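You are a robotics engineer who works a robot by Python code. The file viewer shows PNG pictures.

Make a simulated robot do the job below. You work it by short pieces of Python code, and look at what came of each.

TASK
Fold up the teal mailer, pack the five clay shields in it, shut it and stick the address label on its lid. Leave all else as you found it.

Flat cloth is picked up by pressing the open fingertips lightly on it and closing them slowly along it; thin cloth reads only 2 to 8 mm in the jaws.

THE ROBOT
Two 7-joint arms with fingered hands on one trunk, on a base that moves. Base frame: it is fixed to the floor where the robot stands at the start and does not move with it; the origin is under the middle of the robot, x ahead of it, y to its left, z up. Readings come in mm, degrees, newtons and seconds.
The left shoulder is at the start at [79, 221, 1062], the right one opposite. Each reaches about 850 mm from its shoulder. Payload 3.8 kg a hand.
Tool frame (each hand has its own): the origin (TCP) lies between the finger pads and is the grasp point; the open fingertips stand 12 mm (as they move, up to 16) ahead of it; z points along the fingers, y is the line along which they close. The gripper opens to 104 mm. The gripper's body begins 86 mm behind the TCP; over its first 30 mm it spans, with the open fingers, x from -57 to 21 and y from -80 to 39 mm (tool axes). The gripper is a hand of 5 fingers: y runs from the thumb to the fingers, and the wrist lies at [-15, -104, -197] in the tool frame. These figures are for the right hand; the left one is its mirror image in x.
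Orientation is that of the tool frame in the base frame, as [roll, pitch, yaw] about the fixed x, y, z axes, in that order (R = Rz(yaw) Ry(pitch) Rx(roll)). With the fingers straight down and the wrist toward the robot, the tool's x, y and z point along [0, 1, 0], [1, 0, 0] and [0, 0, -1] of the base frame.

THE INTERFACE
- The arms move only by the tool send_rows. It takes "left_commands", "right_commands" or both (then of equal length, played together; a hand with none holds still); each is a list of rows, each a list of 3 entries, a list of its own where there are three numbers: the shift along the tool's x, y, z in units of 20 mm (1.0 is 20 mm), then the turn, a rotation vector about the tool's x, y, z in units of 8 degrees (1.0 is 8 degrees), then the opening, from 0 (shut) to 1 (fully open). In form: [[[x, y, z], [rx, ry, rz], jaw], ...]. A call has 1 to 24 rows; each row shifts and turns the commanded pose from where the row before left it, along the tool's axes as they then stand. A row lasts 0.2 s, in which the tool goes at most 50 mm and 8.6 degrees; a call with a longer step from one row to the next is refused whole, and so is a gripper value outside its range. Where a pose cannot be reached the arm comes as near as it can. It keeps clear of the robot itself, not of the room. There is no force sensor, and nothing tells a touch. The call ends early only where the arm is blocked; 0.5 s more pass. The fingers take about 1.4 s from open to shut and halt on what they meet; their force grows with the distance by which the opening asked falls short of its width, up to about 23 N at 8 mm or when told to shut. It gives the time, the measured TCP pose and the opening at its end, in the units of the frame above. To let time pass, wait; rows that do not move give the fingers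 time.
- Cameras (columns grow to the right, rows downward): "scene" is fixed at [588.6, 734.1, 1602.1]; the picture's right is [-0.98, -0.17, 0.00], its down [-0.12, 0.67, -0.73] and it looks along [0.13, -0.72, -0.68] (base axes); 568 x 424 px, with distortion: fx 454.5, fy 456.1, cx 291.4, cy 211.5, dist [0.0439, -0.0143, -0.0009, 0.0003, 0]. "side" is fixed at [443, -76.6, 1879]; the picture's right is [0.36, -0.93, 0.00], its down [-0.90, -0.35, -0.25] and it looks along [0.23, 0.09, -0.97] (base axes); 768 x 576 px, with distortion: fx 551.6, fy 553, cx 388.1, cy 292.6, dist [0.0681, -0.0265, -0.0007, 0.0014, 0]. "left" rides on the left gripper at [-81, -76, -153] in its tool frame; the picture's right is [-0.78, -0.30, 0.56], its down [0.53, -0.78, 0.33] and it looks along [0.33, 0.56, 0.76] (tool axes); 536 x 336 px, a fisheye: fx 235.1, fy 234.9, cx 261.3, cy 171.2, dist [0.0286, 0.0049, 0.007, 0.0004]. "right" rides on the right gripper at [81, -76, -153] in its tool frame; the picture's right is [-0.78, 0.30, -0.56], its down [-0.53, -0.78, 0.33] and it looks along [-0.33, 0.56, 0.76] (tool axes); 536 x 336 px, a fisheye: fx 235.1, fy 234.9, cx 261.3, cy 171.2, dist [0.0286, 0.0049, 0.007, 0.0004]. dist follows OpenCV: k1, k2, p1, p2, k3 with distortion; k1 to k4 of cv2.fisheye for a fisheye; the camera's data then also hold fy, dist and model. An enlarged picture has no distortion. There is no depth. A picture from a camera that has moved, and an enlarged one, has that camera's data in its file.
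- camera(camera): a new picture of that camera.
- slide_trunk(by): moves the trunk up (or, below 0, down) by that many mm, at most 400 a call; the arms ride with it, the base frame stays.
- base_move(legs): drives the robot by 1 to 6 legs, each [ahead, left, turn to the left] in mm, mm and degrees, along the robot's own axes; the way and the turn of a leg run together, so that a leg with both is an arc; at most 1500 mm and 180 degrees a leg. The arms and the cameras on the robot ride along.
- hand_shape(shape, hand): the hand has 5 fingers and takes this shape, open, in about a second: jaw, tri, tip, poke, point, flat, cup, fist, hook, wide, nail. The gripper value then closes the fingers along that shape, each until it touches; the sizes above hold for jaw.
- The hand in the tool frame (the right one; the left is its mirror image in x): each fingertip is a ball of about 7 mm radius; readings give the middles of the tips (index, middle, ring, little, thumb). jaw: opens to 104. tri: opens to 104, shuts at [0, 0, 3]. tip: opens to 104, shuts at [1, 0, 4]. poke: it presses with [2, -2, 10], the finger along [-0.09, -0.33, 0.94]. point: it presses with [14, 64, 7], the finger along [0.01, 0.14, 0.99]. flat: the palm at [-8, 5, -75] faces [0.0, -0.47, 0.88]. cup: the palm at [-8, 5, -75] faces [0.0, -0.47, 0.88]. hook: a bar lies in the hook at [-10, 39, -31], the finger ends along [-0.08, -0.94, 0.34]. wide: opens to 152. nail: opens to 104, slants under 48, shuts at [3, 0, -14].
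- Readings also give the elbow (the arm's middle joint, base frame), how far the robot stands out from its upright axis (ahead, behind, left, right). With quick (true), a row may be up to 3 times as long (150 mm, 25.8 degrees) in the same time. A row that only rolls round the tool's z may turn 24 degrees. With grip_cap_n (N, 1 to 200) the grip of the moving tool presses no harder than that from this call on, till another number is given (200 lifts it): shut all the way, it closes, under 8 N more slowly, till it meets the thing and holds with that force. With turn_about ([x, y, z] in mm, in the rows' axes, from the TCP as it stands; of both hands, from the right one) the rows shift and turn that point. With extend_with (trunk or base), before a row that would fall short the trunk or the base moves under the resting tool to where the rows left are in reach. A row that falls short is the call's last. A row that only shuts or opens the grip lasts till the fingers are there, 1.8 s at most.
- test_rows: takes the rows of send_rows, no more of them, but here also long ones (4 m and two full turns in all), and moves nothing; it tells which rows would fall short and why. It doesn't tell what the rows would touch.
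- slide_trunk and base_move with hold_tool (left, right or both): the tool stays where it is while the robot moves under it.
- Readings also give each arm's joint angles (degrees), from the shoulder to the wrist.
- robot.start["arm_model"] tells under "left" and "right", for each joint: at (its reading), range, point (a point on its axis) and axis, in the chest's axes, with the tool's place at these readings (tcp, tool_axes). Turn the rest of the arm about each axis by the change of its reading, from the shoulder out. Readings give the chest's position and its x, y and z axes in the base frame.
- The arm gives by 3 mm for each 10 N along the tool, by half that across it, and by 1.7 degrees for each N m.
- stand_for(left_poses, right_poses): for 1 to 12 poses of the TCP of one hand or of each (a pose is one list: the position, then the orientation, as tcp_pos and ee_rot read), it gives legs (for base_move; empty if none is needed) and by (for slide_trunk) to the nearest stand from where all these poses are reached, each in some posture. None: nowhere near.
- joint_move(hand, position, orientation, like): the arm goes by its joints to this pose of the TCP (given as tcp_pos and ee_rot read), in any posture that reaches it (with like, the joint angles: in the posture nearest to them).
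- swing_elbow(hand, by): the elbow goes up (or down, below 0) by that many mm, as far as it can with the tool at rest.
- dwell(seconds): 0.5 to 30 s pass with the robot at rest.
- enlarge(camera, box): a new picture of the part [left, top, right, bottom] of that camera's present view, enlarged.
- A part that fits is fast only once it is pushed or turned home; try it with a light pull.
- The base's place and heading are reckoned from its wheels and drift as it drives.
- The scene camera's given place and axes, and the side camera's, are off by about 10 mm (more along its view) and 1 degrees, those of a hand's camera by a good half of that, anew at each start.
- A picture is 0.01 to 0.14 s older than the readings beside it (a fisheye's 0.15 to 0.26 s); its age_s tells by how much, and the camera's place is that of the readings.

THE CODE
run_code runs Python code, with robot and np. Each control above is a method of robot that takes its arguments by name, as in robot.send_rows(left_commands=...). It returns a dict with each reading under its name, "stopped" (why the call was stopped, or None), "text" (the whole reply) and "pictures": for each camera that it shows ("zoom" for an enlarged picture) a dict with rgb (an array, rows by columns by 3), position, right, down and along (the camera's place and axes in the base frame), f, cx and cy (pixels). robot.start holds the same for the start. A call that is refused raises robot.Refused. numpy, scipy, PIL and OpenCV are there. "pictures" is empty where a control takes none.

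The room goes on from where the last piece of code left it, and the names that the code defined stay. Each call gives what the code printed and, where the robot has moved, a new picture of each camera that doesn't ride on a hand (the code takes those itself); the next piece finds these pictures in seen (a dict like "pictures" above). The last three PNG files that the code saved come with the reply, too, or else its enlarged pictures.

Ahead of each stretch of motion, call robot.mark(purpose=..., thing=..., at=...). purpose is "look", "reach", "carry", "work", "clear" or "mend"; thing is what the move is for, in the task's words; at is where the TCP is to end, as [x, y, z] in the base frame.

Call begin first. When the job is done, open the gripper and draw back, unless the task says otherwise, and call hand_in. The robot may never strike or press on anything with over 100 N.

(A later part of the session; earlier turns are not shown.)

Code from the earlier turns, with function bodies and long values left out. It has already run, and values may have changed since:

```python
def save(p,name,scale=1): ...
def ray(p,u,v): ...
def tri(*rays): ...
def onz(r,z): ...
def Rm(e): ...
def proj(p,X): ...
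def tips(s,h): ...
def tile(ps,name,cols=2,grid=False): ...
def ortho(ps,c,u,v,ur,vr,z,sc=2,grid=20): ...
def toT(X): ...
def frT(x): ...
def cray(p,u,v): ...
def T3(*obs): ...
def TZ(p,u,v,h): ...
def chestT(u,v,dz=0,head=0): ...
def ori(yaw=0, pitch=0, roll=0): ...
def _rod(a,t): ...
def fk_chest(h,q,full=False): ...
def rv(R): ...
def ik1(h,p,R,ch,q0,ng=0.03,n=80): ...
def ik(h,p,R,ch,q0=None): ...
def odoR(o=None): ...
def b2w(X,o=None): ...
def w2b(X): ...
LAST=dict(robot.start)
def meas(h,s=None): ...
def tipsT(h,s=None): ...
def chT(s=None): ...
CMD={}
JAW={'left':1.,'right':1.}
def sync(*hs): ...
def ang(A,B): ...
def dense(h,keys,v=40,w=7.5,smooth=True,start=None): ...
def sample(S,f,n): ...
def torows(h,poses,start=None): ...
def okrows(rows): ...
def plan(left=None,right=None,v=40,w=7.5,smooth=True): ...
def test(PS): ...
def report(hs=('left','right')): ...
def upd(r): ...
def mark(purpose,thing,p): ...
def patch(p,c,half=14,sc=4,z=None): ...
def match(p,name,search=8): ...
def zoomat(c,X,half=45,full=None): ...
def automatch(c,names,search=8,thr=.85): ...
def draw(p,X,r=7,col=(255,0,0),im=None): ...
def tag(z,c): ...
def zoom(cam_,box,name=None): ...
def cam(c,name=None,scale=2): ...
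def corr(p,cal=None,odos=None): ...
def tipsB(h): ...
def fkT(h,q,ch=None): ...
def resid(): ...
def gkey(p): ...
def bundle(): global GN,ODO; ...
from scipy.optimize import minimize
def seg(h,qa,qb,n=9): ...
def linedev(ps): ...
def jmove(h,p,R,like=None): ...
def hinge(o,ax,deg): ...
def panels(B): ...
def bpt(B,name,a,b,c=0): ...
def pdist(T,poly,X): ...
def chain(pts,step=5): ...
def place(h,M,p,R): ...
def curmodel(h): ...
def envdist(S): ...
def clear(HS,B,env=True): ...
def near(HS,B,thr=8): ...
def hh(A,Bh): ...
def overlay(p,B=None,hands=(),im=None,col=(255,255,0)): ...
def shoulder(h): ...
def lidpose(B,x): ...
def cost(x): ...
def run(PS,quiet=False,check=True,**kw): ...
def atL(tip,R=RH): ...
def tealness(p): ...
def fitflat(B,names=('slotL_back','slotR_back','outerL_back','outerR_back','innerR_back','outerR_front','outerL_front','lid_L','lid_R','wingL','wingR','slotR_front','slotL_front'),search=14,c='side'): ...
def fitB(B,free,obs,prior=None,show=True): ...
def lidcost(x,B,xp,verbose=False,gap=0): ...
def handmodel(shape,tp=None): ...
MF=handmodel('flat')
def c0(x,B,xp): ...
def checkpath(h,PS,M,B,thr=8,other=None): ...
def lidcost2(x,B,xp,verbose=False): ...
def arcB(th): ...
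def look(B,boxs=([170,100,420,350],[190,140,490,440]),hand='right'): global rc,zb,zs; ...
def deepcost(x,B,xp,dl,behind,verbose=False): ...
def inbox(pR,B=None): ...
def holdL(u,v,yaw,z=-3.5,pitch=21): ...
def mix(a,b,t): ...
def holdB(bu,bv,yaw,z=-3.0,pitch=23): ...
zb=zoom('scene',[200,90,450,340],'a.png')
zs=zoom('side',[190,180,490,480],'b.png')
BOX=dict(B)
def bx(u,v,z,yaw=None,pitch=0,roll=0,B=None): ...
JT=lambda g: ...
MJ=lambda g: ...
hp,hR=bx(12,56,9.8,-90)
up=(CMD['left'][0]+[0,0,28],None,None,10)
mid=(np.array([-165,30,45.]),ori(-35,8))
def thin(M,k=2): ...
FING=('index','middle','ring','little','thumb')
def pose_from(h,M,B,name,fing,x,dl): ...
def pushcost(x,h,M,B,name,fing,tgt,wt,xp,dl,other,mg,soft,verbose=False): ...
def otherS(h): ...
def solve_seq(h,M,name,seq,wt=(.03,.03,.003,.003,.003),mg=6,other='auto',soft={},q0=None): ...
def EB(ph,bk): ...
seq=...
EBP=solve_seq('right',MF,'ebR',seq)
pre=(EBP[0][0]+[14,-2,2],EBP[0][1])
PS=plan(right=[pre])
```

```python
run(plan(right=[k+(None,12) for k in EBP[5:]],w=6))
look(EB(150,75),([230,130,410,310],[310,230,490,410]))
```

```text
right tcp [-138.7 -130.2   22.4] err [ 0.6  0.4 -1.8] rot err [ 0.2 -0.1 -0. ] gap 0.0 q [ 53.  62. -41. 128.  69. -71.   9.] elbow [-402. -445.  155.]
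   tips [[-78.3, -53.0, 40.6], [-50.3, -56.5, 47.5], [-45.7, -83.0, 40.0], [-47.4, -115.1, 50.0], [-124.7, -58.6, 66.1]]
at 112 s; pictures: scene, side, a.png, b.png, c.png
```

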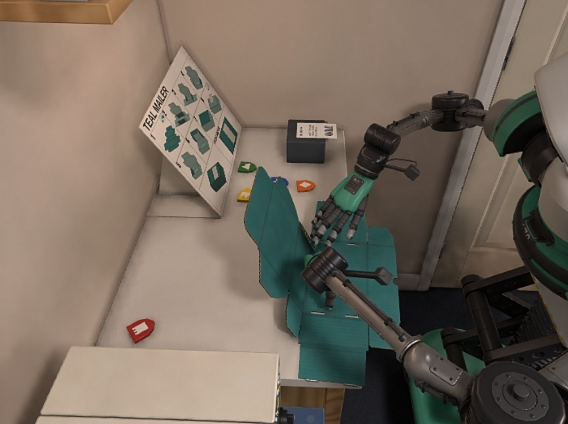

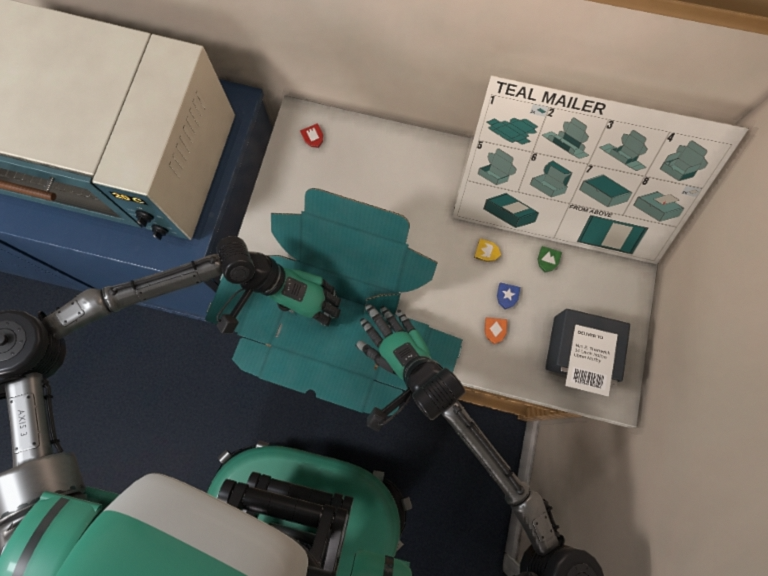

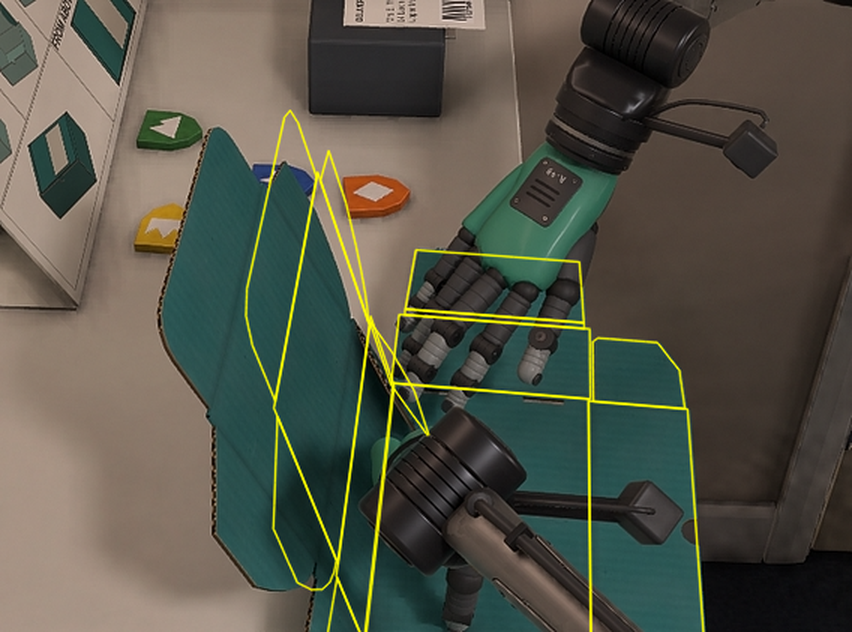

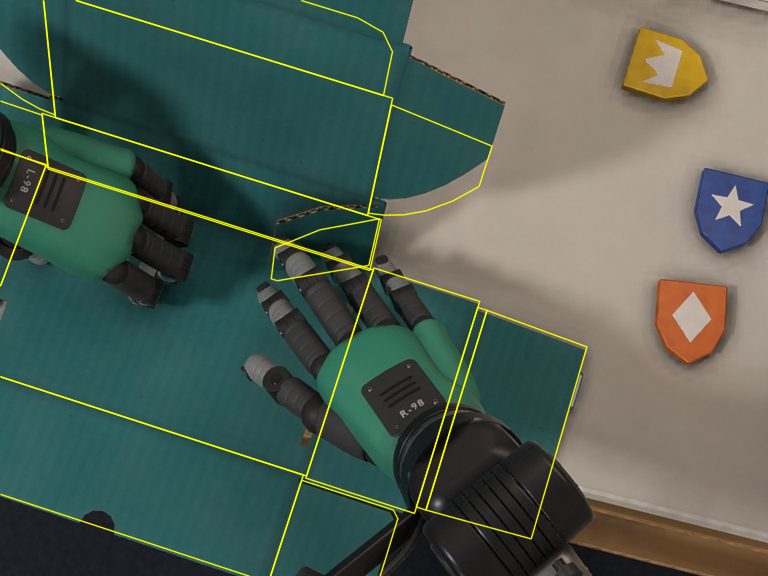

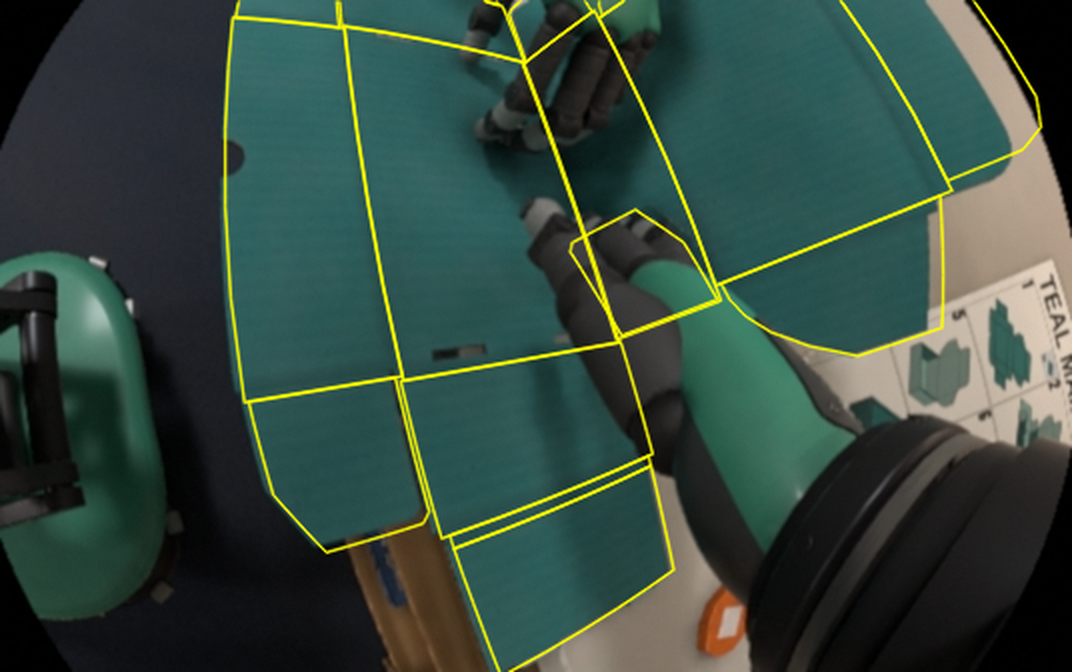

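```python
obs=[(zs,'ebR',115.5,-168,277,221),(zs,'ebR',129.5,-142,328,207),(zs,'ebR',131.5,-106,383,205),(zs,'wingR',236.5,-155,505,102),(zs,'lid',263.5,-97.5,411,43),(zb,'wingR',236.5,-155,285/1.5,163/1.5),(zb,'back',133.5,-106,353/1.5,320/1.5)]
B=fitB(EB(150,65),['back','ebR','lid','wingR'],obs,prior={'lid':3,'wingR':3})
print(LAST['right_fingertips'])
out=(EBP[3][0]+[-18,-14,6],EBP[3][1])
run(plan(right=[EBP[5],EBP[4],out],v=16,w=6))
look(EB(88,72),([230,130,410,310],[310,230,490,410]))
```

```text
{'back': 65.3, 'ebR': 157.9, 'lid': -2.1, 'wingR': -5.3} res [ 0.4  0.1 -2.4 -0.1  0.8 -0.1 -0.1  0.5  0.3  0.5 -1.3 -0.9 -0.3 -1. ]
[[12.0, 95.8, -24.7], [-10.2, 112.6, -32.9], [-32.2, 97.7, -24.4], [-53.7, 73.2, -32.8], [40.9, 57.3, -47.6]]
right tcp [-126.2 -236.    16.8] err [-0.3  1.4 -1.4] rot err [0.2 0.  0.1] gap 0.0 q [ 47.  70. -32. 105. 108. -75. -59.] elbow [-434. -466.  175.]
   tips [[-124.2, -140.8, 47.0], [-99.3, -133.9, 42.2], [-79.8, -145.7, 46.2], [-62.2, -173.5, 53.0], [-158.0, -176.1, 68.0]]
at 114 s; pictures: scene, side, a.png, b.png, c.png
```

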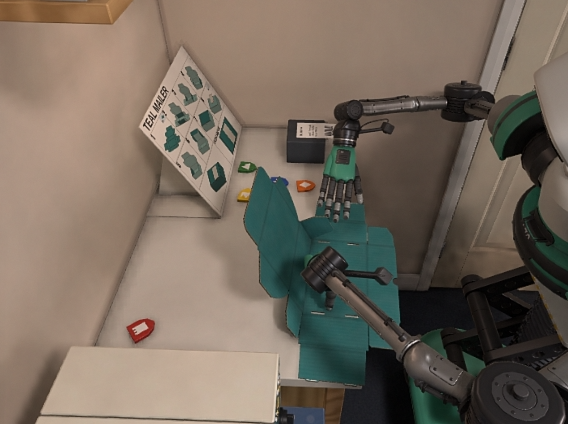

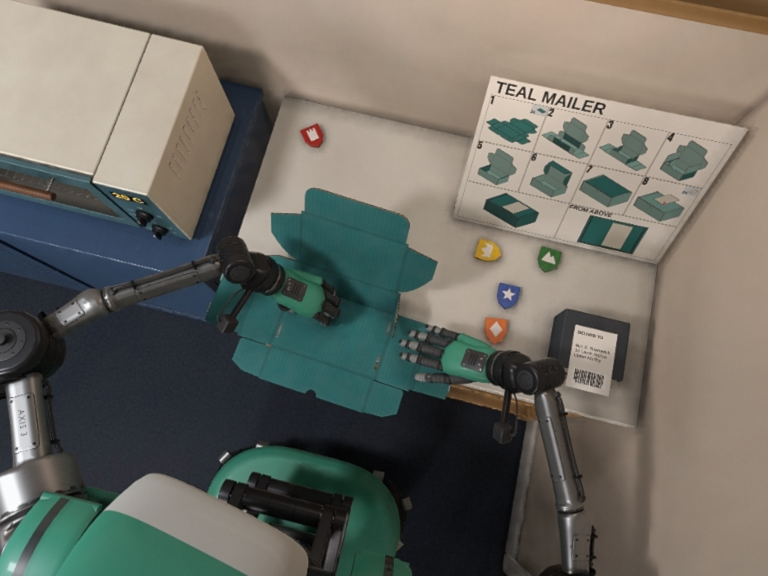

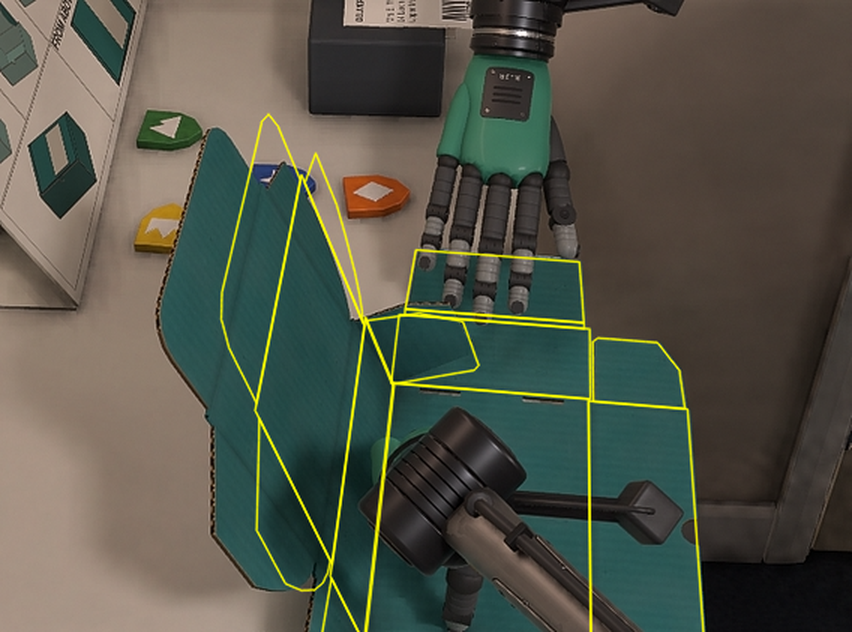

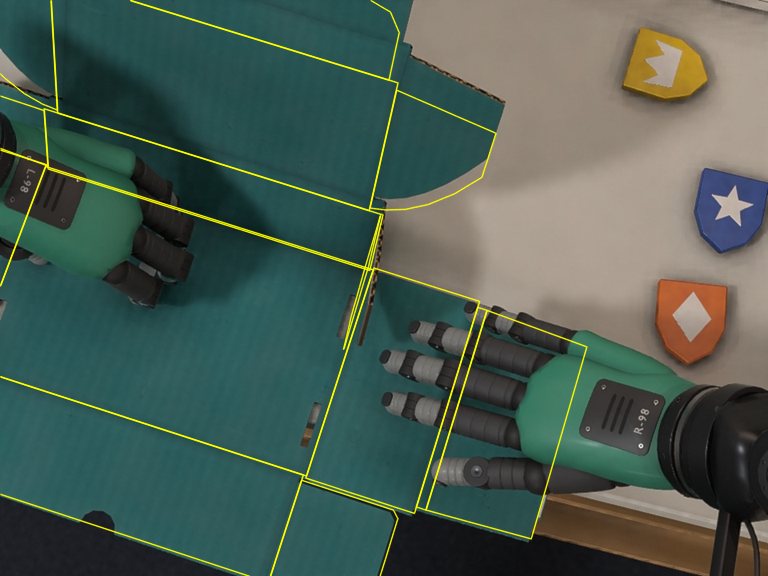

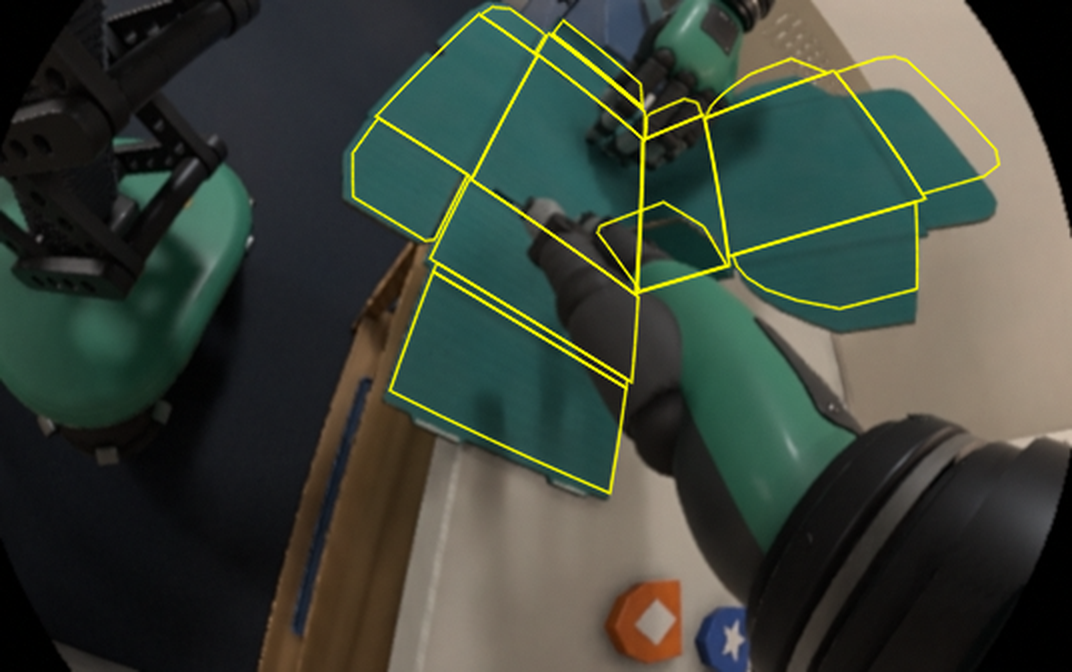

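```python
B=fitB(EB(78,64),['back','ebR'],[(zs,'ebR',115.5,-168,372,296),(zs,'ebR',74,-168,361,344),(zs,'wingR',236.5,-155,505,102),(zs,'lid',263.5,-97.5,411,43),(zb,'wingR',236.5,-155,285/1.5,163/1.5)])
BOX=dict(B)
def FW(th): return dict(BOX,front=th)
seq=[(FW(0),'middle',(-122,10,45,25,0),0),(FW(20),'middle',(-122,10,45,25,0),1),(FW(45),'middle',(-122,10,45,22,0),2),(FW(70),'middle',(-122,10,45,18,0),3),(FW(95),'middle',(-122,10,45,12,0),4),(FW(120),'middle',(-122,5,45,6,0),6),(FW(143),'middle',(-122,0,45,0,0),8)]
FP=solve_seq('right',MF,'front',seq,soft={'efR':3})
```

```text
{'back': 64.2, 'ebR': 80.1} res [-0.1  4.1 -0.  -0.2  0.1 -0.4  0.1  1.  -2.4 -0.6]
0 m [-121.   15.   68.   24.    0.] (np.float64(40.1), 274, 98, {'little/front': -8.7, 'ring/front': -8.7, 'middle/front': -8.0, 'little/efR': 2.0}) [ 12.  75. -42. 139.  59. -15. -14.] 
20 m [-124.   10.   76.   26.  -16.] (np.float64(12.3), 274, 89, {'middle/front': -5.1, 'ring/front': -3.2, 'little/front': 4.5}) [ 24.  81. -51. 139.  73.  -9. -41.] 
45 m [-117.   16.   36.   44.    5.] (np.float64(13.4), 275, 90, {'ring/front': -3.2, 'middle/front': -2.0}) [-36.  21. -24. 139.   5.  -5.  -6.] 
70 m [-59.  10.  40.  33.   3.] (133.0, 277, 63, {'middle/base': 1.2, 'middle/front': 1.2, 'ring/base': 1.4, 'ring/front': 1.4}) [-22.  34. -23. 139.   4. -22.  10.] 
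95 m [-121.   10.   62.   34.  -10.] (np.float64(8.2), 274, 40, {'ring/front': -6.7, 'little/front': -6.7, 'middle/front': -4.0}) [ 10.  72. -34. 139.  34. -11.   5.] 
120 m [-121.    3.   61.   30.   -1.] (np.float64(3.2), 289, 22, {'ring/front': -6.7, 'little/front': -6.7, 'middle/front': -6.0}) [ 28.  75. -47. 136.  53. -12.   2.] 
143 m [-114.   -2.   56.   20.    2.] (np.float64(4.7), 276, 21, {'little/front': -8.3, 'middle/front': -8.0, 'ring/front': -8.0}) [ 26.  72. -40. 139.  49. -30.  13.]
at 114 s; pictures: none, as the robot has not moved
```

```python
def pose2(h,M,B,name,fing,x):
    R=ori(B['yaw']+x[3],x[4],x[5]);tl_=M[fing][-1,:3]*(np.array([-1,1,1]) if h=='left' else 1)
    return bpt(B,name,x[0],x[1],-x[2])-R@tl_,R
def sdist(T,poly,A):
    L=(A[:,:3]-T[:3,3])@T[:3,:3];d=pdist(T,poly,A[:,:3])+1
    inside=np.abs(d-np.abs(L[:,2]))<1e-6
    return np.where(inside&(L[:,2]>0)&(L[:,2]<35),-d,d)-1-A[:,3],L
def cost2(x,h,M,B,name,fing,tgt,wt,xp,dl,other,mg,soft,touch,verbose=False):
    p,R=pose2(h,M,B,name,fing,x);HS=place(h,M,p,R);PN=panels(B)
    A=np.vstack(list(HS.values()))
    ok=np.concatenate([(np.linalg.norm(v[:,:3]-v[-1,:3],axis=1)<touch[1])&(k in touch[0]) for k,v in HS.items()])
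    d,L=sdist(*PN[name],A);dt=d[ok];w=np.exp(-(dt-dt.min())/1.5);w/=w.sum();cp=w@L[ok]
    c=2*(dt.min()+dl)**2+.5*max(0,3-d[~ok].min())**2
    c+=float(((np.r_[cp[:2],x[3:]]-tgt)**2*wt).sum())+.004*float(((x[3:]-xp[3:])**2).sum())
    for n,(T,poly) in PN.items():
        if n!=name: c+=.5*max(0,soft.get(n,mg)-(pdist(T,poly,A[:,:3])-A[:,3]).min())**2
    E=envdist(A);c+=.5*max(0,4-E['table'].min())**2+sum(.5*max(0,12-E[n].min())**2 for n in E if n!='table')
    wr=p+R@np.array([15 if h=='left' else -15,-104,-197]);dd=np.linalg.norm(wr-shoulder(h));c+=.05*max(0,dd-595)**2+.02*max(0,285-dd)**2
    do=(np.linalg.norm(A[:,None,:3]-other[None,:,:3],axis=2)-A[:,None,3]-other[None,:,3]).min() if other is not None else 99
    c+=.3*max(0,22-do)**2
    if verbose: return round(float(c),1),np.round(cp[:2]),round(dd),round(do),near(HS,B,5)
    return c
def solve2(h,M,name,seq,wt=(.05,.01,.003,.003,.003),mg=6,other='auto',soft={},touch=(FING[:4],30),q0=None):
    Mt=thin(M);other=otherS(h) if isinstance(other,str) else other;out=[];xp=None;qq=LAST[h+'_joint angles'] if q0 is None else q0
    for it in seq:
        B,fing,tgt,dl=it[:4];nm=it[4] if len(it)>4 else name;MM=it[5] if len(it)>5 else M;Mt=thin(MM)
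        tgt=np.array(tgt,float);x0=np.r_[tgt[:2],12,tgt[2:]];xp=x0 if xp is None else xp
        args=(h,Mt,B,nm,fing,tgt,np.array(wt),xp,dl,other,mg,soft,touch)
        o=minimize(cost2,x0,args=args,method='BFGS',options={'eps':.05,'maxiter':60,'gtol':.02})
        o=minimize(cost2,o.x,args=args,method='Powell',options={'xtol':.2,'ftol':1e-2,'maxiter':3}) if o.fun>5 else o
        xp=o.x;p,R=pose2(h,MM,B,nm,fing,xp);qq,e,pts,m_=ik(h,p,R,chT(),qq);out.append((p,R))
        print(nm,round(B[nm]),np.round(xp),cost2(xp,*args,True),np.round(qq),np.round(e,1) if e[0]>.5 else '')
    return out
seq=[(FW(0),'middle',(-123,-10,55,36,0),0),(FW(20),'middle',(-123,-10,55,34,0),1),(FW(45),'middle',(-123,-10,55,30,0),2),(FW(70),'middle',(-123,-10,55,26,0),3),(FW(95),'middle',(-123,-10,55,20,0),4),(FW(120),'middle',(-123,-15,55,14,0),6),(FW(143),'middle',(-123,-20,55,8,0),8)]
FP=solve2('right',MF,'front',seq,soft={'efR':3})
```

```text
front 0 [-121.    4.    9.   54.   45.   -2.] (0.6, array([-124.,  -10.]), 317, 107, {'middle/front': 0.0, 'ring/front': 0.9}) [-32.  21.  -8. 130.  97. -29. -95.] 
front 20 [-132.    9.   10.   53.   43.    0.] (0.3, array([-123.,  -10.]), 285, 112, {'ring/front': -1.0, 'middle/front': 1.6}) [-33.  36. -13. 137.  93. -15. -82.] 
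front 45 [-133.   11.   14.   55.   46.    1.] (0.9, array([-123.,  -10.]), 284, 99, {'ring/front': -2.0, 'little/front': 3.7}) [-31.  29. -10. 137.  95. -24. -84.] 
front 70 [-132.   17.   15.   52.   49.    1.] (1.7, array([-123.,  -10.]), 284, 78, {'ring/front': -3.0, 'little/front': -1.0}) [-26.  33. -15. 137.  92. -15. -79.] 
front 95 [-135.   41.   24.   57.   46.    1.] (2.3, array([-122.,   -9.]), 283, 54, {'little/front': -3.9, 'ring/front': 2.4}) [-11.  43. -22. 137.  66. -14. -41.] 
front 120 [-124.    6.   12.   68.   17.    5.] (10.7, array([-134.,  -16.]), 295, 22, {'ring/front': -6.2, 'little/front': -1.1, 'middle/front': 3.5}) [ 17.  57. -17. 135.  79. -54. -20.] 
front 143 [-105.   -2.    8.   70.    9.    1.] (1.3, array([-123.,  -23.]), 305, 22, {'ring/front': -8.1, 'little/front': -5.3, 'middle/front': -0.5}) [ 29.  62. -28. 133.  77. -56. -18.]
at 114 s; pictures: none, as the robot has not moved
```

```python
_chT=chT
DZ=0
def chT(s=None):
    p,R=_chT(s);return p+[0,0,DZ],R
def shoulder(h):
    ch=chT();return ch[0]+ch[1]@np.array([39.7,221.1 if h=='left' else -221.1,0])
DZ=90
print(ik('left',*CMD['left'],chT(),LAST['left_joint angles']))
seq=[(FW(0),'middle',(-123,-10,55,36,0),0),(FW(20),'middle',(-123,-10,55,34,0),1),(FW(45),'middle',(-123,-10,55,30,0),2),(FW(70),'middle',(-123,-10,55,25,0),3),(FW(95),'middle',(-123,-14,55,18,0),4),(FW(120),'middle',(-123,-20,55,12,0),6),(FW(143),'middle',(-123,-25,55,6,0),8)]
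FP=solve2('right',MF,'front',seq,soft={'efR':3})
DZ=0
```

```text
(array([ 69.9,  34.5, -67.7,  87.9,  91. , -65.6, -52.4]), (np.float64(1.4281732235759946e-13), np.float64(0.0)), array([[-519.1,  176.3,  353.5],
       [-519.1,  245.4,  353.5],
       [-459.4,  295.1,  313.1],
       [-300.9,  388.7,  219.4],
       [-210.9,  328.5,  206.2],
       [ -61. ,  163.4,  207. ],
       [ -63.2,  130.4,  163.1]]), np.float64(49.42598654922773))
front 0 [-121.    4.    9.   54.   45.   -2.] (0.6, array([-124.,  -10.]), 401, 107, {'middle/front': 0.0, 'ring/front': 0.9}) [ -27.    7.   -4.  111.  103.  -43. -114.] 
front 20 [-132.    9.   10.   55.   41.    1.] (0.3, array([-123.,  -10.]), 363, 111, {'ring/front': -1.0, 'middle/front': 1.6}) [ -31.   15.   -8.  120.   98.  -35. -100.] 
front 45 [-132.   12.   14.   53.   37.    3.] (0.3, array([-123.,  -10.]), 324, 99, {'ring/front': -2.0, 'little/front': 3.2}) [-26.  39. -20. 129.  89. -11. -75.] 
front 70 [-128.   17.   15.   50.   32.    2.] (0.4, array([-123.,  -10.]), 295, 78, {'ring/front': -3.0, 'little/front': -0.6}) [-25.  35. -18. 135.  45. -19. -32.] 
front 95 [-123.   23.   15.   49.   27.    0.] (0.5, array([-123.,  -14.]), 285, 52, {'ring/front': -4.0, 'little/front': -3.8}) [-18.  35. -20. 137.  30. -30. -16.] 
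front 120 [-112.    2.   13.   68.   10.   -6.] (4.9, array([-128.,  -21.]), 303, 30, {'ring/front': -6.3, 'little/front': -4.3, 'middle/front': 5.0}) [ 13.  56. -27. 133.  56. -49. -21.] 
front 143 [-109.   -8.    3.   61.    7.   -8.] (0.6, array([-123.,  -25.]), 301, 25, {'ring/front': -8.0, 'middle/front': -5.4, 'little/front': -4.4}) [ 14.  56. -32. 134.  42. -50.  -7.]
at 114 s; pictures: none, as the robot has not moved
```

```python
seq=[(FW(0),'middle',(-123,-10,62,44,0),0),(FW(20),'middle',(-123,-10,62,40,0),1),(FW(45),'middle',(-123,-10,63,34,0),2),(FW(70),'middle',(-123,-12,64,28,0),3),(FW(95),'middle',(-123,-16,66,21,0),4),(FW(120),'middle',(-123,-22,68,14,0),6),(FW(143),'middle',(-123,-26,68,8,0),8)]
FP=solve2('right',MF,'front',seq,soft={'efR':3},wt=(.05,.01,.02,.02,.02))
MTIP=MF['middle'][-1,:3]
for p,R in FP: print(np.round(p+R@MTIP),end=' ')
def atR(t,R): return np.array(t,float)-R@MTIP,R
R1=FP[0][1];t1=FP[0][0]+R1@MTIP
ap=[atR((-215,-150,50),ori(72,18)),atR((-272,-90,8),ori(62,38)),atR(t1+[-32,-22,-12],R1),atR(t1+[0,0,-7],R1)+(None,15)]
PS=plan(right=ap);checkpath('right',PS,MF,BOX,12);test(PS)
test(plan(right=ap+FP))
```

```text
front 0 [-123.    2.    9.   61.   46.   -1.] (0.3, array([-124.,  -10.]), 337, 107, {'middle/front': 0.0, 'ring/front': 1.4}) [-27.  18.  -4. 126. 100. -43. -96.] 
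front 20 [-135.   11.   11.   62.   41.    1.] (0.2, array([-123.,  -10.]), 292, 111, {'ring/front': -1.0, 'middle/front': 2.9}) [-30.  28.  -6. 135.  90. -35. -78.] 
front 45 [-138.   19.   16.   65.   42.    1.] (1.5, array([-122.,  -10.]), 283, 99, {'ring/front': -2.0, 'little/front': -0.9}) [-26.  32.  -6. 137.  89. -36. -72.] 
front 70 [-141.   35.   30.   71.   40.   -1.] (4.2, array([-122.,  -12.]), 281, 78, {'little/front': -3.0}) [-15.  38.  -9. 138.  85. -40. -60.] 
front 95 [-124.   30.   36.   74.   30.    1.] (3.6, array([-122.,  -16.]), 281, 56, {'little/front': -4.1}) [ -1.  47. -10. 138.  81. -47. -41.] 
front 120 [-122.   -3.   11.   69.   14.    1.] (7.0, array([-134.,  -22.]), 286, 27, {'ring/front': -6.1, 'little/front': 0.9, 'middle/front': 2.4}) [ 18.  60. -17. 137.  77. -54. -19.] 
front 143 [-104.  -10.    7.   71.    9.   -1.] (0.8, array([-123.,  -31.]), 302, 27, {'ring/front': -8.3, 'little/front': -5.8, 'middle/front': -1.4}) [ 28.  64. -27. 133.  77. -55. -20.] 
[-221.   15.   -8.] [-233.   25.   14.] [-226.   33.   40.] [-217.   48.   60.] [-195.   42.   62.] [-147.    5.   54.] [-141.   -2.   29.] right 13 rows {'little/efR': (5.9, 7), 'middle/front': (7.0, 12), 'ring/front': (8.4, 7), 'ring/efR': (10.0, 7)}
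right 13 rows: every row is in reach
right fingertips at the last pose, as now bent (base frame): [[454.0, 77.0, 781.0], [479.0, 76.0, 786.0], [495.0, 59.0, 784.0], [504.0, 28.0, 772.0], [409.0, 51.0, 768.0]]
right 20 rows: every row is in reach
right fingertips at the last pose, as now bent (base frame): [[537.0, 66.0, 832.0], [562.0, 70.0, 830.0], [580.0, 56.0, 833.0], [593.0, 25.0, 839.0], [497.0, 34.0, 848.0]]
at 114 s; pictures: scene, side
```

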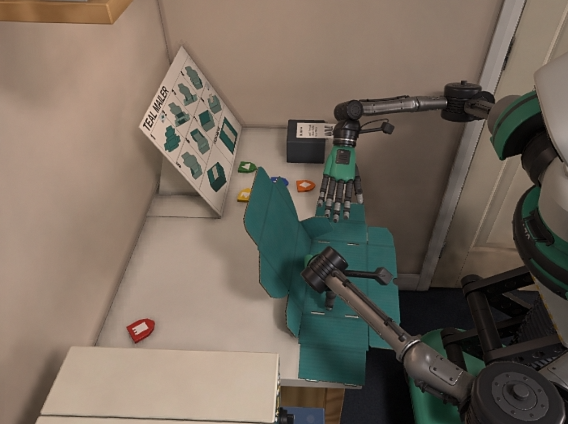

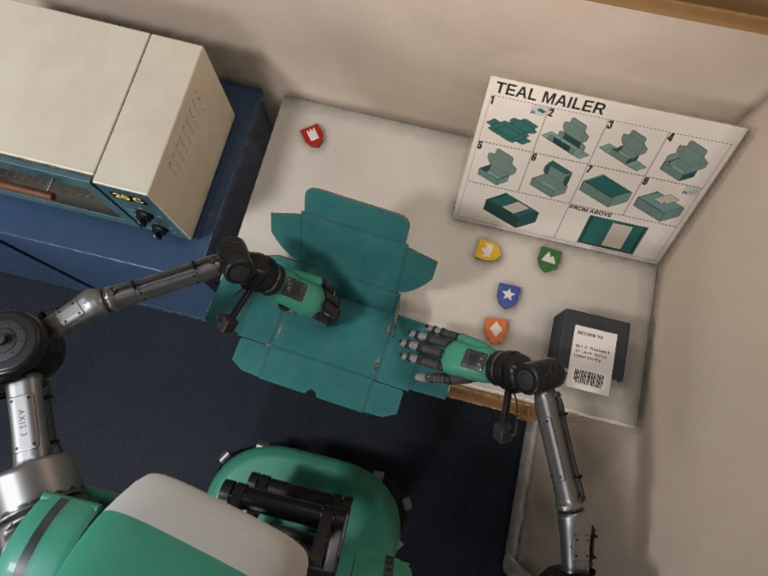

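```python
def FWpose(th,dl,B=None):
    return pose2('right',MF,dict(B or BOX,front=th),'front','ring',[-121,-24,8.5-dl,np.interp(th,[0,45,95,143],[58,58,60,66]),np.interp(th,[0,45,95,120,143],[46,34,18,12,8]),np.interp(th,[0,95,143],[0,4,4])])
FP=[FWpose(th,dl) for th,dl in((0,0),(20,0),(45,0),(70,0),(95,1),(120,4),(143,8))]
qq=LAST['right_joint angles']
for th,(p,R) in zip((0,20,45,70,95,120,143),FP):
    qq,e,pts,m_=ik('right',p,R,chT(),qq);HS=place('right',MF,p,R);print(th,near(HS,FW(th),5),np.round(qq),np.round(e),round(hh(HS,place('left',curmodel('left'),*meas('left')))))
R1=FP[0][1];t1=FP[0][0]+R1@MTIP
ap=[atR((-215,-150,52),ori(72,18)),atR((-278,-95,8),ori(60,38)),atR(t1+[-32,-22,-13],R1),atR(t1+[0,0,-7],R1)+(None,15)]
PS=plan(right=ap);checkpath('right',PS,MF,BOX,12);test(plan(right=ap+FP))
```

```text
0 {'middle/front': -1.8, 'ring/front': 0.0} [-33.  19.  -4. 129. 102. -39. -97.] [0. 0.] 120
20 {'ring/front': 0.0, 'middle/front': 3.3} [-35.  28.  -3. 137.  91. -32. -79.] [0. 0.] 115
45 {'ring/front': 0.0, 'little/front': 2.0} [-33.  39.  -2. 143.  71. -30. -49.] [21.  2.] 102
70 {'little/front': -3.1, 'ring/front': -0.0} [-24.  41.   2. 143.  61. -44. -28.] [57.  7.] 83
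95 {'little/front': -6.6, 'ring/front': -1.0} [ -7.  54.  -3. 143.  62. -51. -10.] [42.  5.] 61
120 {'little/front': -7.3, 'ring/front': -4.0} [ 15.  64. -17. 141.  71. -53.  -7.] [0. 0.] 38
143 {'ring/front': -8.0, 'little/front': -6.8, 'middle/front': -0.1} [ 30.  64. -29. 135.  76. -56. -11.] [0. 0.] 26
right 13 rows {'middle/front': (5.1, 12), 'ring/front': (7.0, 12)}
right 19 rows: right hand would fall short: row 15, 16, 17 (row 15: joint 4 at its end (1 is at the shoulder); short by 19.0 mm and 5.0 degrees; another posture of the arm reaches the last pose; with extend_with the robot looks for a place from which the rows are in reach)
right fingertips at the last pose, as now bent (base frame): [[537.0, 71.0, 836.0], [562.0, 73.0, 832.0], [580.0, 57.0, 833.0], [591.0, 25.0, 837.0], [497.0, 42.0, 855.0]]
at 114 s; pictures: scene, side
```

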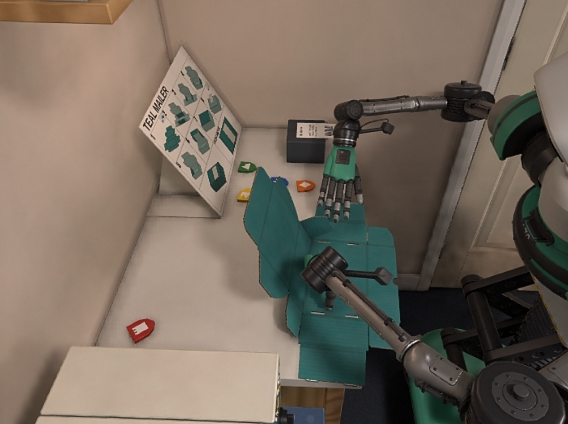

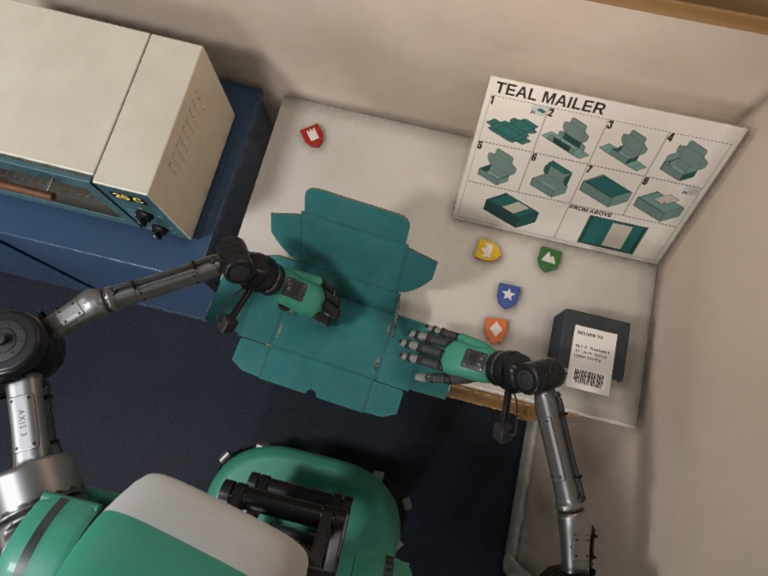

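```python
mark('reach','teal mailer',FP[0][0])
r=upd(robot.slide_trunk(by=110,hold_tool='both'));print(r['text'][-420:]);report()
print(chT())
```

```text
-32.2, 97.7, -24.4], [-53.7, 73.2, -32.8], [40.9, 57.3, -47.6]]
right_joint angles: [39.6, 57.3, -42.3, 86.8, 101.5, -69.5, -71.3]
right_elbow: [313.5, -391.0, 1050.3]
trunk travel left (down, up): [-261.0, 195.0]
robot x, y, heading: [107.1, 41.1, 7.2]
stands out: [588.0, 374.0, 412.0, 530.0]
chest position: [103.6, 38.6, 1186.8]
chest axes: [[0.9867, 0.1252, -0.1033], [-0.1259, 0.992, 0.0], [0.1025, 0.013, 0.9946]]
left tcp [-82.1  60.1  14.6] err [ 0.9 -0.2  4.8] rot err [-0.3 -0.1  0.1] gap 53.3 q [  83.   30. -100.   73.  119.  -51.  -66.] elbow [-297.  364.  318.]
   tips [[-91.2, 27.3, 10.4], [-72.9, 24.5, 12.1], [-57.8, 22.7, 14.9], [-42.9, 18.8, 26.9], [-80.5, 94.5, 11.3]]
right tcp [-126.6 -236.8   15.9] err [-0.7  0.6 -2.3] rot err [-0.   0.1 -0.1] gap 0.0 q [ 40.  57. -42.  87. 102. -70. -71.] elbow [-444. -428.  250.]
   tips [[-124.2, -141.5, 45.8], [-99.2, -134.6, 40.9], [-79.9, -146.5, 44.9], [-62.3, -174.4, 51.7], [-158.1, -176.6, 67.0]]
(array([-598.4,   24.7,  386.8]), array([[ 1. , -0. ,  0.1],
       [ 0. ,  1. ,  0. ],
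       [-0.1,  0. ,  1. ]]))
at 116 s; pictures: scene, side
```

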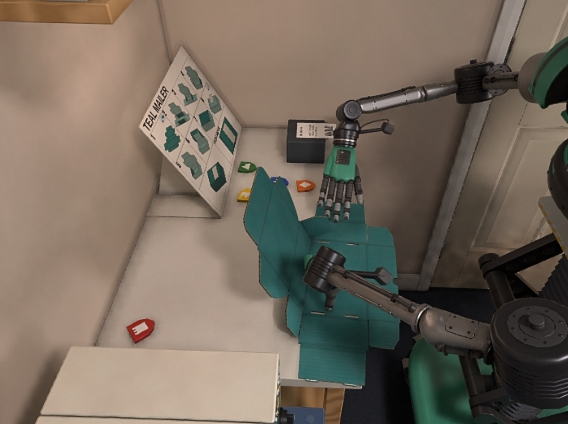

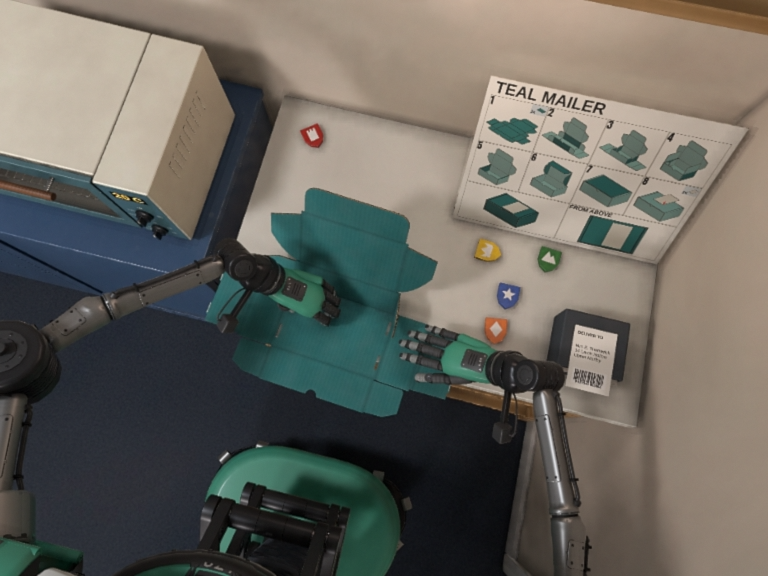

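```python
def FWpose(th,dl,B=None):
    return pose2('right',MF,dict(B or BOX,front=th),'front','ring',[-121,-26,8.5-dl,np.interp(th,[0,45,95,143],[46,46,48,54]),np.interp(th,[0,45,95,120,143],[44,32,18,12,8]),np.interp(th,[0,95,143],[0,2,2])])
FTH=(0,20,45,70,95,120,143)
FP=[FWpose(th,dl) for th,dl in zip(FTH,(0,0,0,0,1,4,8))]
qq=LAST['right_joint angles']
for th,(p,R) in zip(FTH,FP):
    qq,e,pts,m_=ik('right',p,R,chT(),qq);HS=place('right',MF,p,R);print(th,near(HS,FW(th),5),np.round(qq),np.round(e),round(hh(HS,place('left',curmodel('left'),*meas('left')))))
R1=FP[0][1];t1=FP[0][0]+R1@MTIP
ap=[atR((-215,-150,52),ori(66,18)),atR((-278,-95,8),ori(50,36)),atR(t1+[-32,-18,-13],R1),atR(t1+[0,0,-7],R1)+(None,15)]
PS=plan(right=ap);checkpath('right',PS,MF,BOX,12)
test(plan(right=ap+FP))
run(plan(left=[(CMD['left'][0]-[0,0,2.5],None)],right=ap))
mark('work','teal mailer',FP[-1][0])
run(plan(right=[k+(None,12) for k in FP[:5]],w=6));report(('left',))
look(FW(95),([250,160,450,340],[210,250,470,470]))
```

```text
0 {'middle/front': -1.6, 'ring/front': 0.0} [ -32.    3.   -5.  105.  106.  -38. -118.] [0. 0.] 122
20 {'ring/front': 0.0, 'middle/front': 2.3} [ -34.   15.  -11.  115.   98.  -24. -101.] [0. 0.] 117
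45 {'ring/front': 0.0} [-30.  33. -20. 125.  51. -13. -39.] [0. 0.] 103
70 {'ring/front': -0.0, 'little/front': 3.1} [-26.  36. -19. 131.  34. -27. -16.] [0. 0.] 85
95 {'ring/front': -1.0, 'little/front': 0.5} [-13.  44. -23. 133.  31. -38.  -1.] [0. 0.] 63
120 {'ring/front': -4.0, 'little/front': -3.2, 'middle/front': 4.6} [  2.  51. -31. 129.  40. -44.   1.] [0. 0.] 40
143 {'ring/front': -8.0, 'little/front': -6.0, 'middle/front': -3.1} [ 13.  52. -38. 123.  48. -46.  -2.] [0. 0.] 29
right 13 rows {'middle/front': (5.4, 12), 'ring/front': (7.0, 12)}
right 19 rows: right hand would fall short: row 11, 12 (row 11: the arm would meet the robot's body; short by 14.0 mm and 1.0 degrees; another posture of the arm reaches the last pose; with extend_with the robot looks for a place from which the rows are in reach)
right fingertips at the last pose, as now bent (base frame): [[541.0, 78.0, 834.0], [566.0, 74.0, 831.0], [580.0, 55.0, 833.0], [584.0, 22.0, 838.0], [495.0, 58.0, 852.0]]
NOT RUN: right hand would fall short: row 10, 11, 12 (row 10: the arm would meet the robot's body; short by 8.0 mm and 1.0 degrees; the last pose is in reach with the trunk moved by -50.0 mm; with extend_with the robot looks for a place from which the rows are in reach)
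left fingertips at the last pose, as now bent (base frame): [[607.0, 105.0, 804.0], [624.0, 104.0, 805.0], [640.0, 104.0, 808.0], [655.0, 102.0, 820.0], [609.0, 173.0, 805.0]]
right fingertips at the last pose, as now bent (base frame): [[448.0, 78.0, 783.0], [472.0, 70.0, 787.0], [483.0, 50.0, 785.0], [483.0, 18.0, 774.0], [397.0, 64.0, 773.0]]
Traceback (most recent call last):
  File "code92", line 13, in <module>
    run(plan(left=[(CMD['left'][0]-[0,0,2.5],None)],right=ap))
    ~~~^^^^^^^^^^^^^^^^^^^^^^^^^^^^^^^^^^^^^^^^^^^^^^^^^^^^^^^
  File "code34", line 8, in run
    if 'every row is in reach' not in t: print('NOT RUN:',t);raise RuntimeError('reach')
                                                             ^^^^^^^^^^^^^^^^^^^^^^^^^^^
RuntimeError: reach
at 116 s; pictures: scene, side
```

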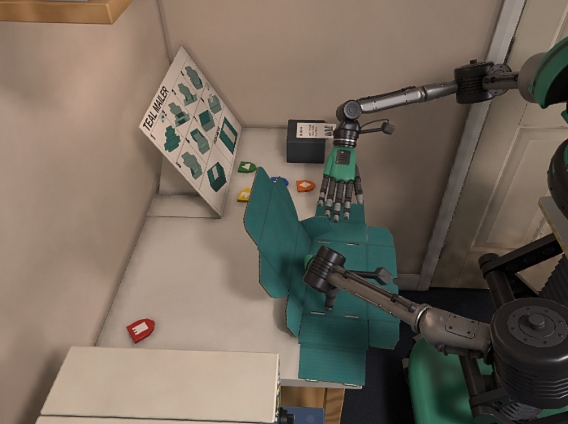

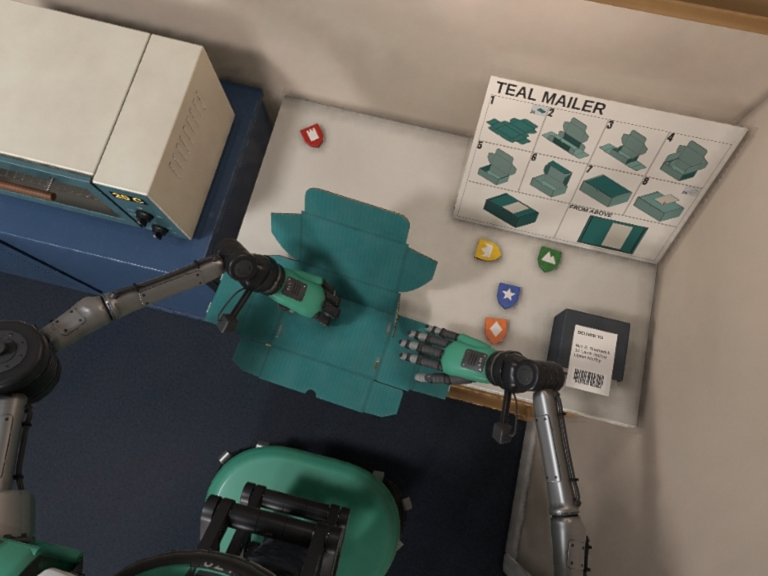

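```python
def FWpose(th,dl,B=None):
    return pose2('right',MF,dict(B or BOX,front=th),'front','ring',[-121,-26,8.5-dl,np.interp(th,[0,45,95,143],[60,54,50,54]),np.interp(th,[0,45,95,120,143],[44,32,18,12,8]),np.interp(th,[0,95,143],[0,2,2])])
FP=[FWpose(th,dl) for th,dl in zip(FTH,(0,0,0,0,1,4,8))]
R1=FP[0][1];t1=FP[0][0]+R1@MTIP
ap=[atR((-215,-150,52),ori(70,18)),atR((-274,-95,8),ori(64,36)),atR(t1+[-24,-26,-13],R1),atR(t1+[0,0,-7],R1)+(None,15)]
PS=plan(right=ap);checkpath('right',PS,MF,BOX,12)
test(plan(right=ap+FP))
run(PS)
mark('work','teal mailer',FP[-1][0])
run(plan(right=[k+(None,12) for k in FP[:5]],w=6));report(('left',))
look(FW(95),([250,160,450,340],[210,250,470,470]))
```

```text
right 13 rows {'middle/front': (5.5, 12), 'little/efR': (6.5, 7), 'ring/front': (7.0, 12), 'ring/efR': (11.4, 7)}
right 18 rows: every row is in reach
right fingertips at the last pose, as now bent (base frame): [[541.0, 78.0, 834.0], [566.0, 75.0, 831.0], [580.0, 56.0, 833.0], [584.0, 22.0, 837.0], [495.0, 58.0, 852.0]]
right tcp [-279.4  -37.  -101.3] err [-1.6  1.6 -1.5] rot err [-0.1 -0.   0.3] gap 0.0 q [ -18.   32.  -24.   98.  136.  -32. -127.] elbow [-638. -341.  143.]
   tips [[-260.9, 13.3, -17.0], [-235.1, 9.3, -13.4], [-223.0, -10.2, -15.9], [-218.1, -41.7, -26.8], [-308.9, -7.3, -27.3]]
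right tcp [-256.5  -51.2    2.1] err [-2.9  2.4 -1.5] rot err [ 0.3  0.1 -0.1] gap 0.0 q [  71.   68. -115.  132.  165.   27.  -99.] elbow [-439. -456.  317.]
   tips [[-205.7, 15.9, 55.9], [-180.6, 8.1, 53.1], [-169.7, -12.3, 60.7], [-173.2, -48.0, 59.4], [-256.4, 3.9, 66.7]]
left tcp [-81.5  59.4  14.8] err [ 1.6 -0.9  5. ] rot err [-0.2 -0.2  0.2] gap 54.7 q [  83.   29. -100.   73.  119.  -50.  -66.] elbow [-298.  364.  319.]
   tips [[-89.6, 25.6, 11.1], [-72.0, 23.2, 10.9], [-57.1, 22.1, 15.1], [-42.2, 18.2, 27.1], [-77.8, 93.8, 13.2]]
at 122 s; pictures: scene, side, a.png, b.png, c.png
```

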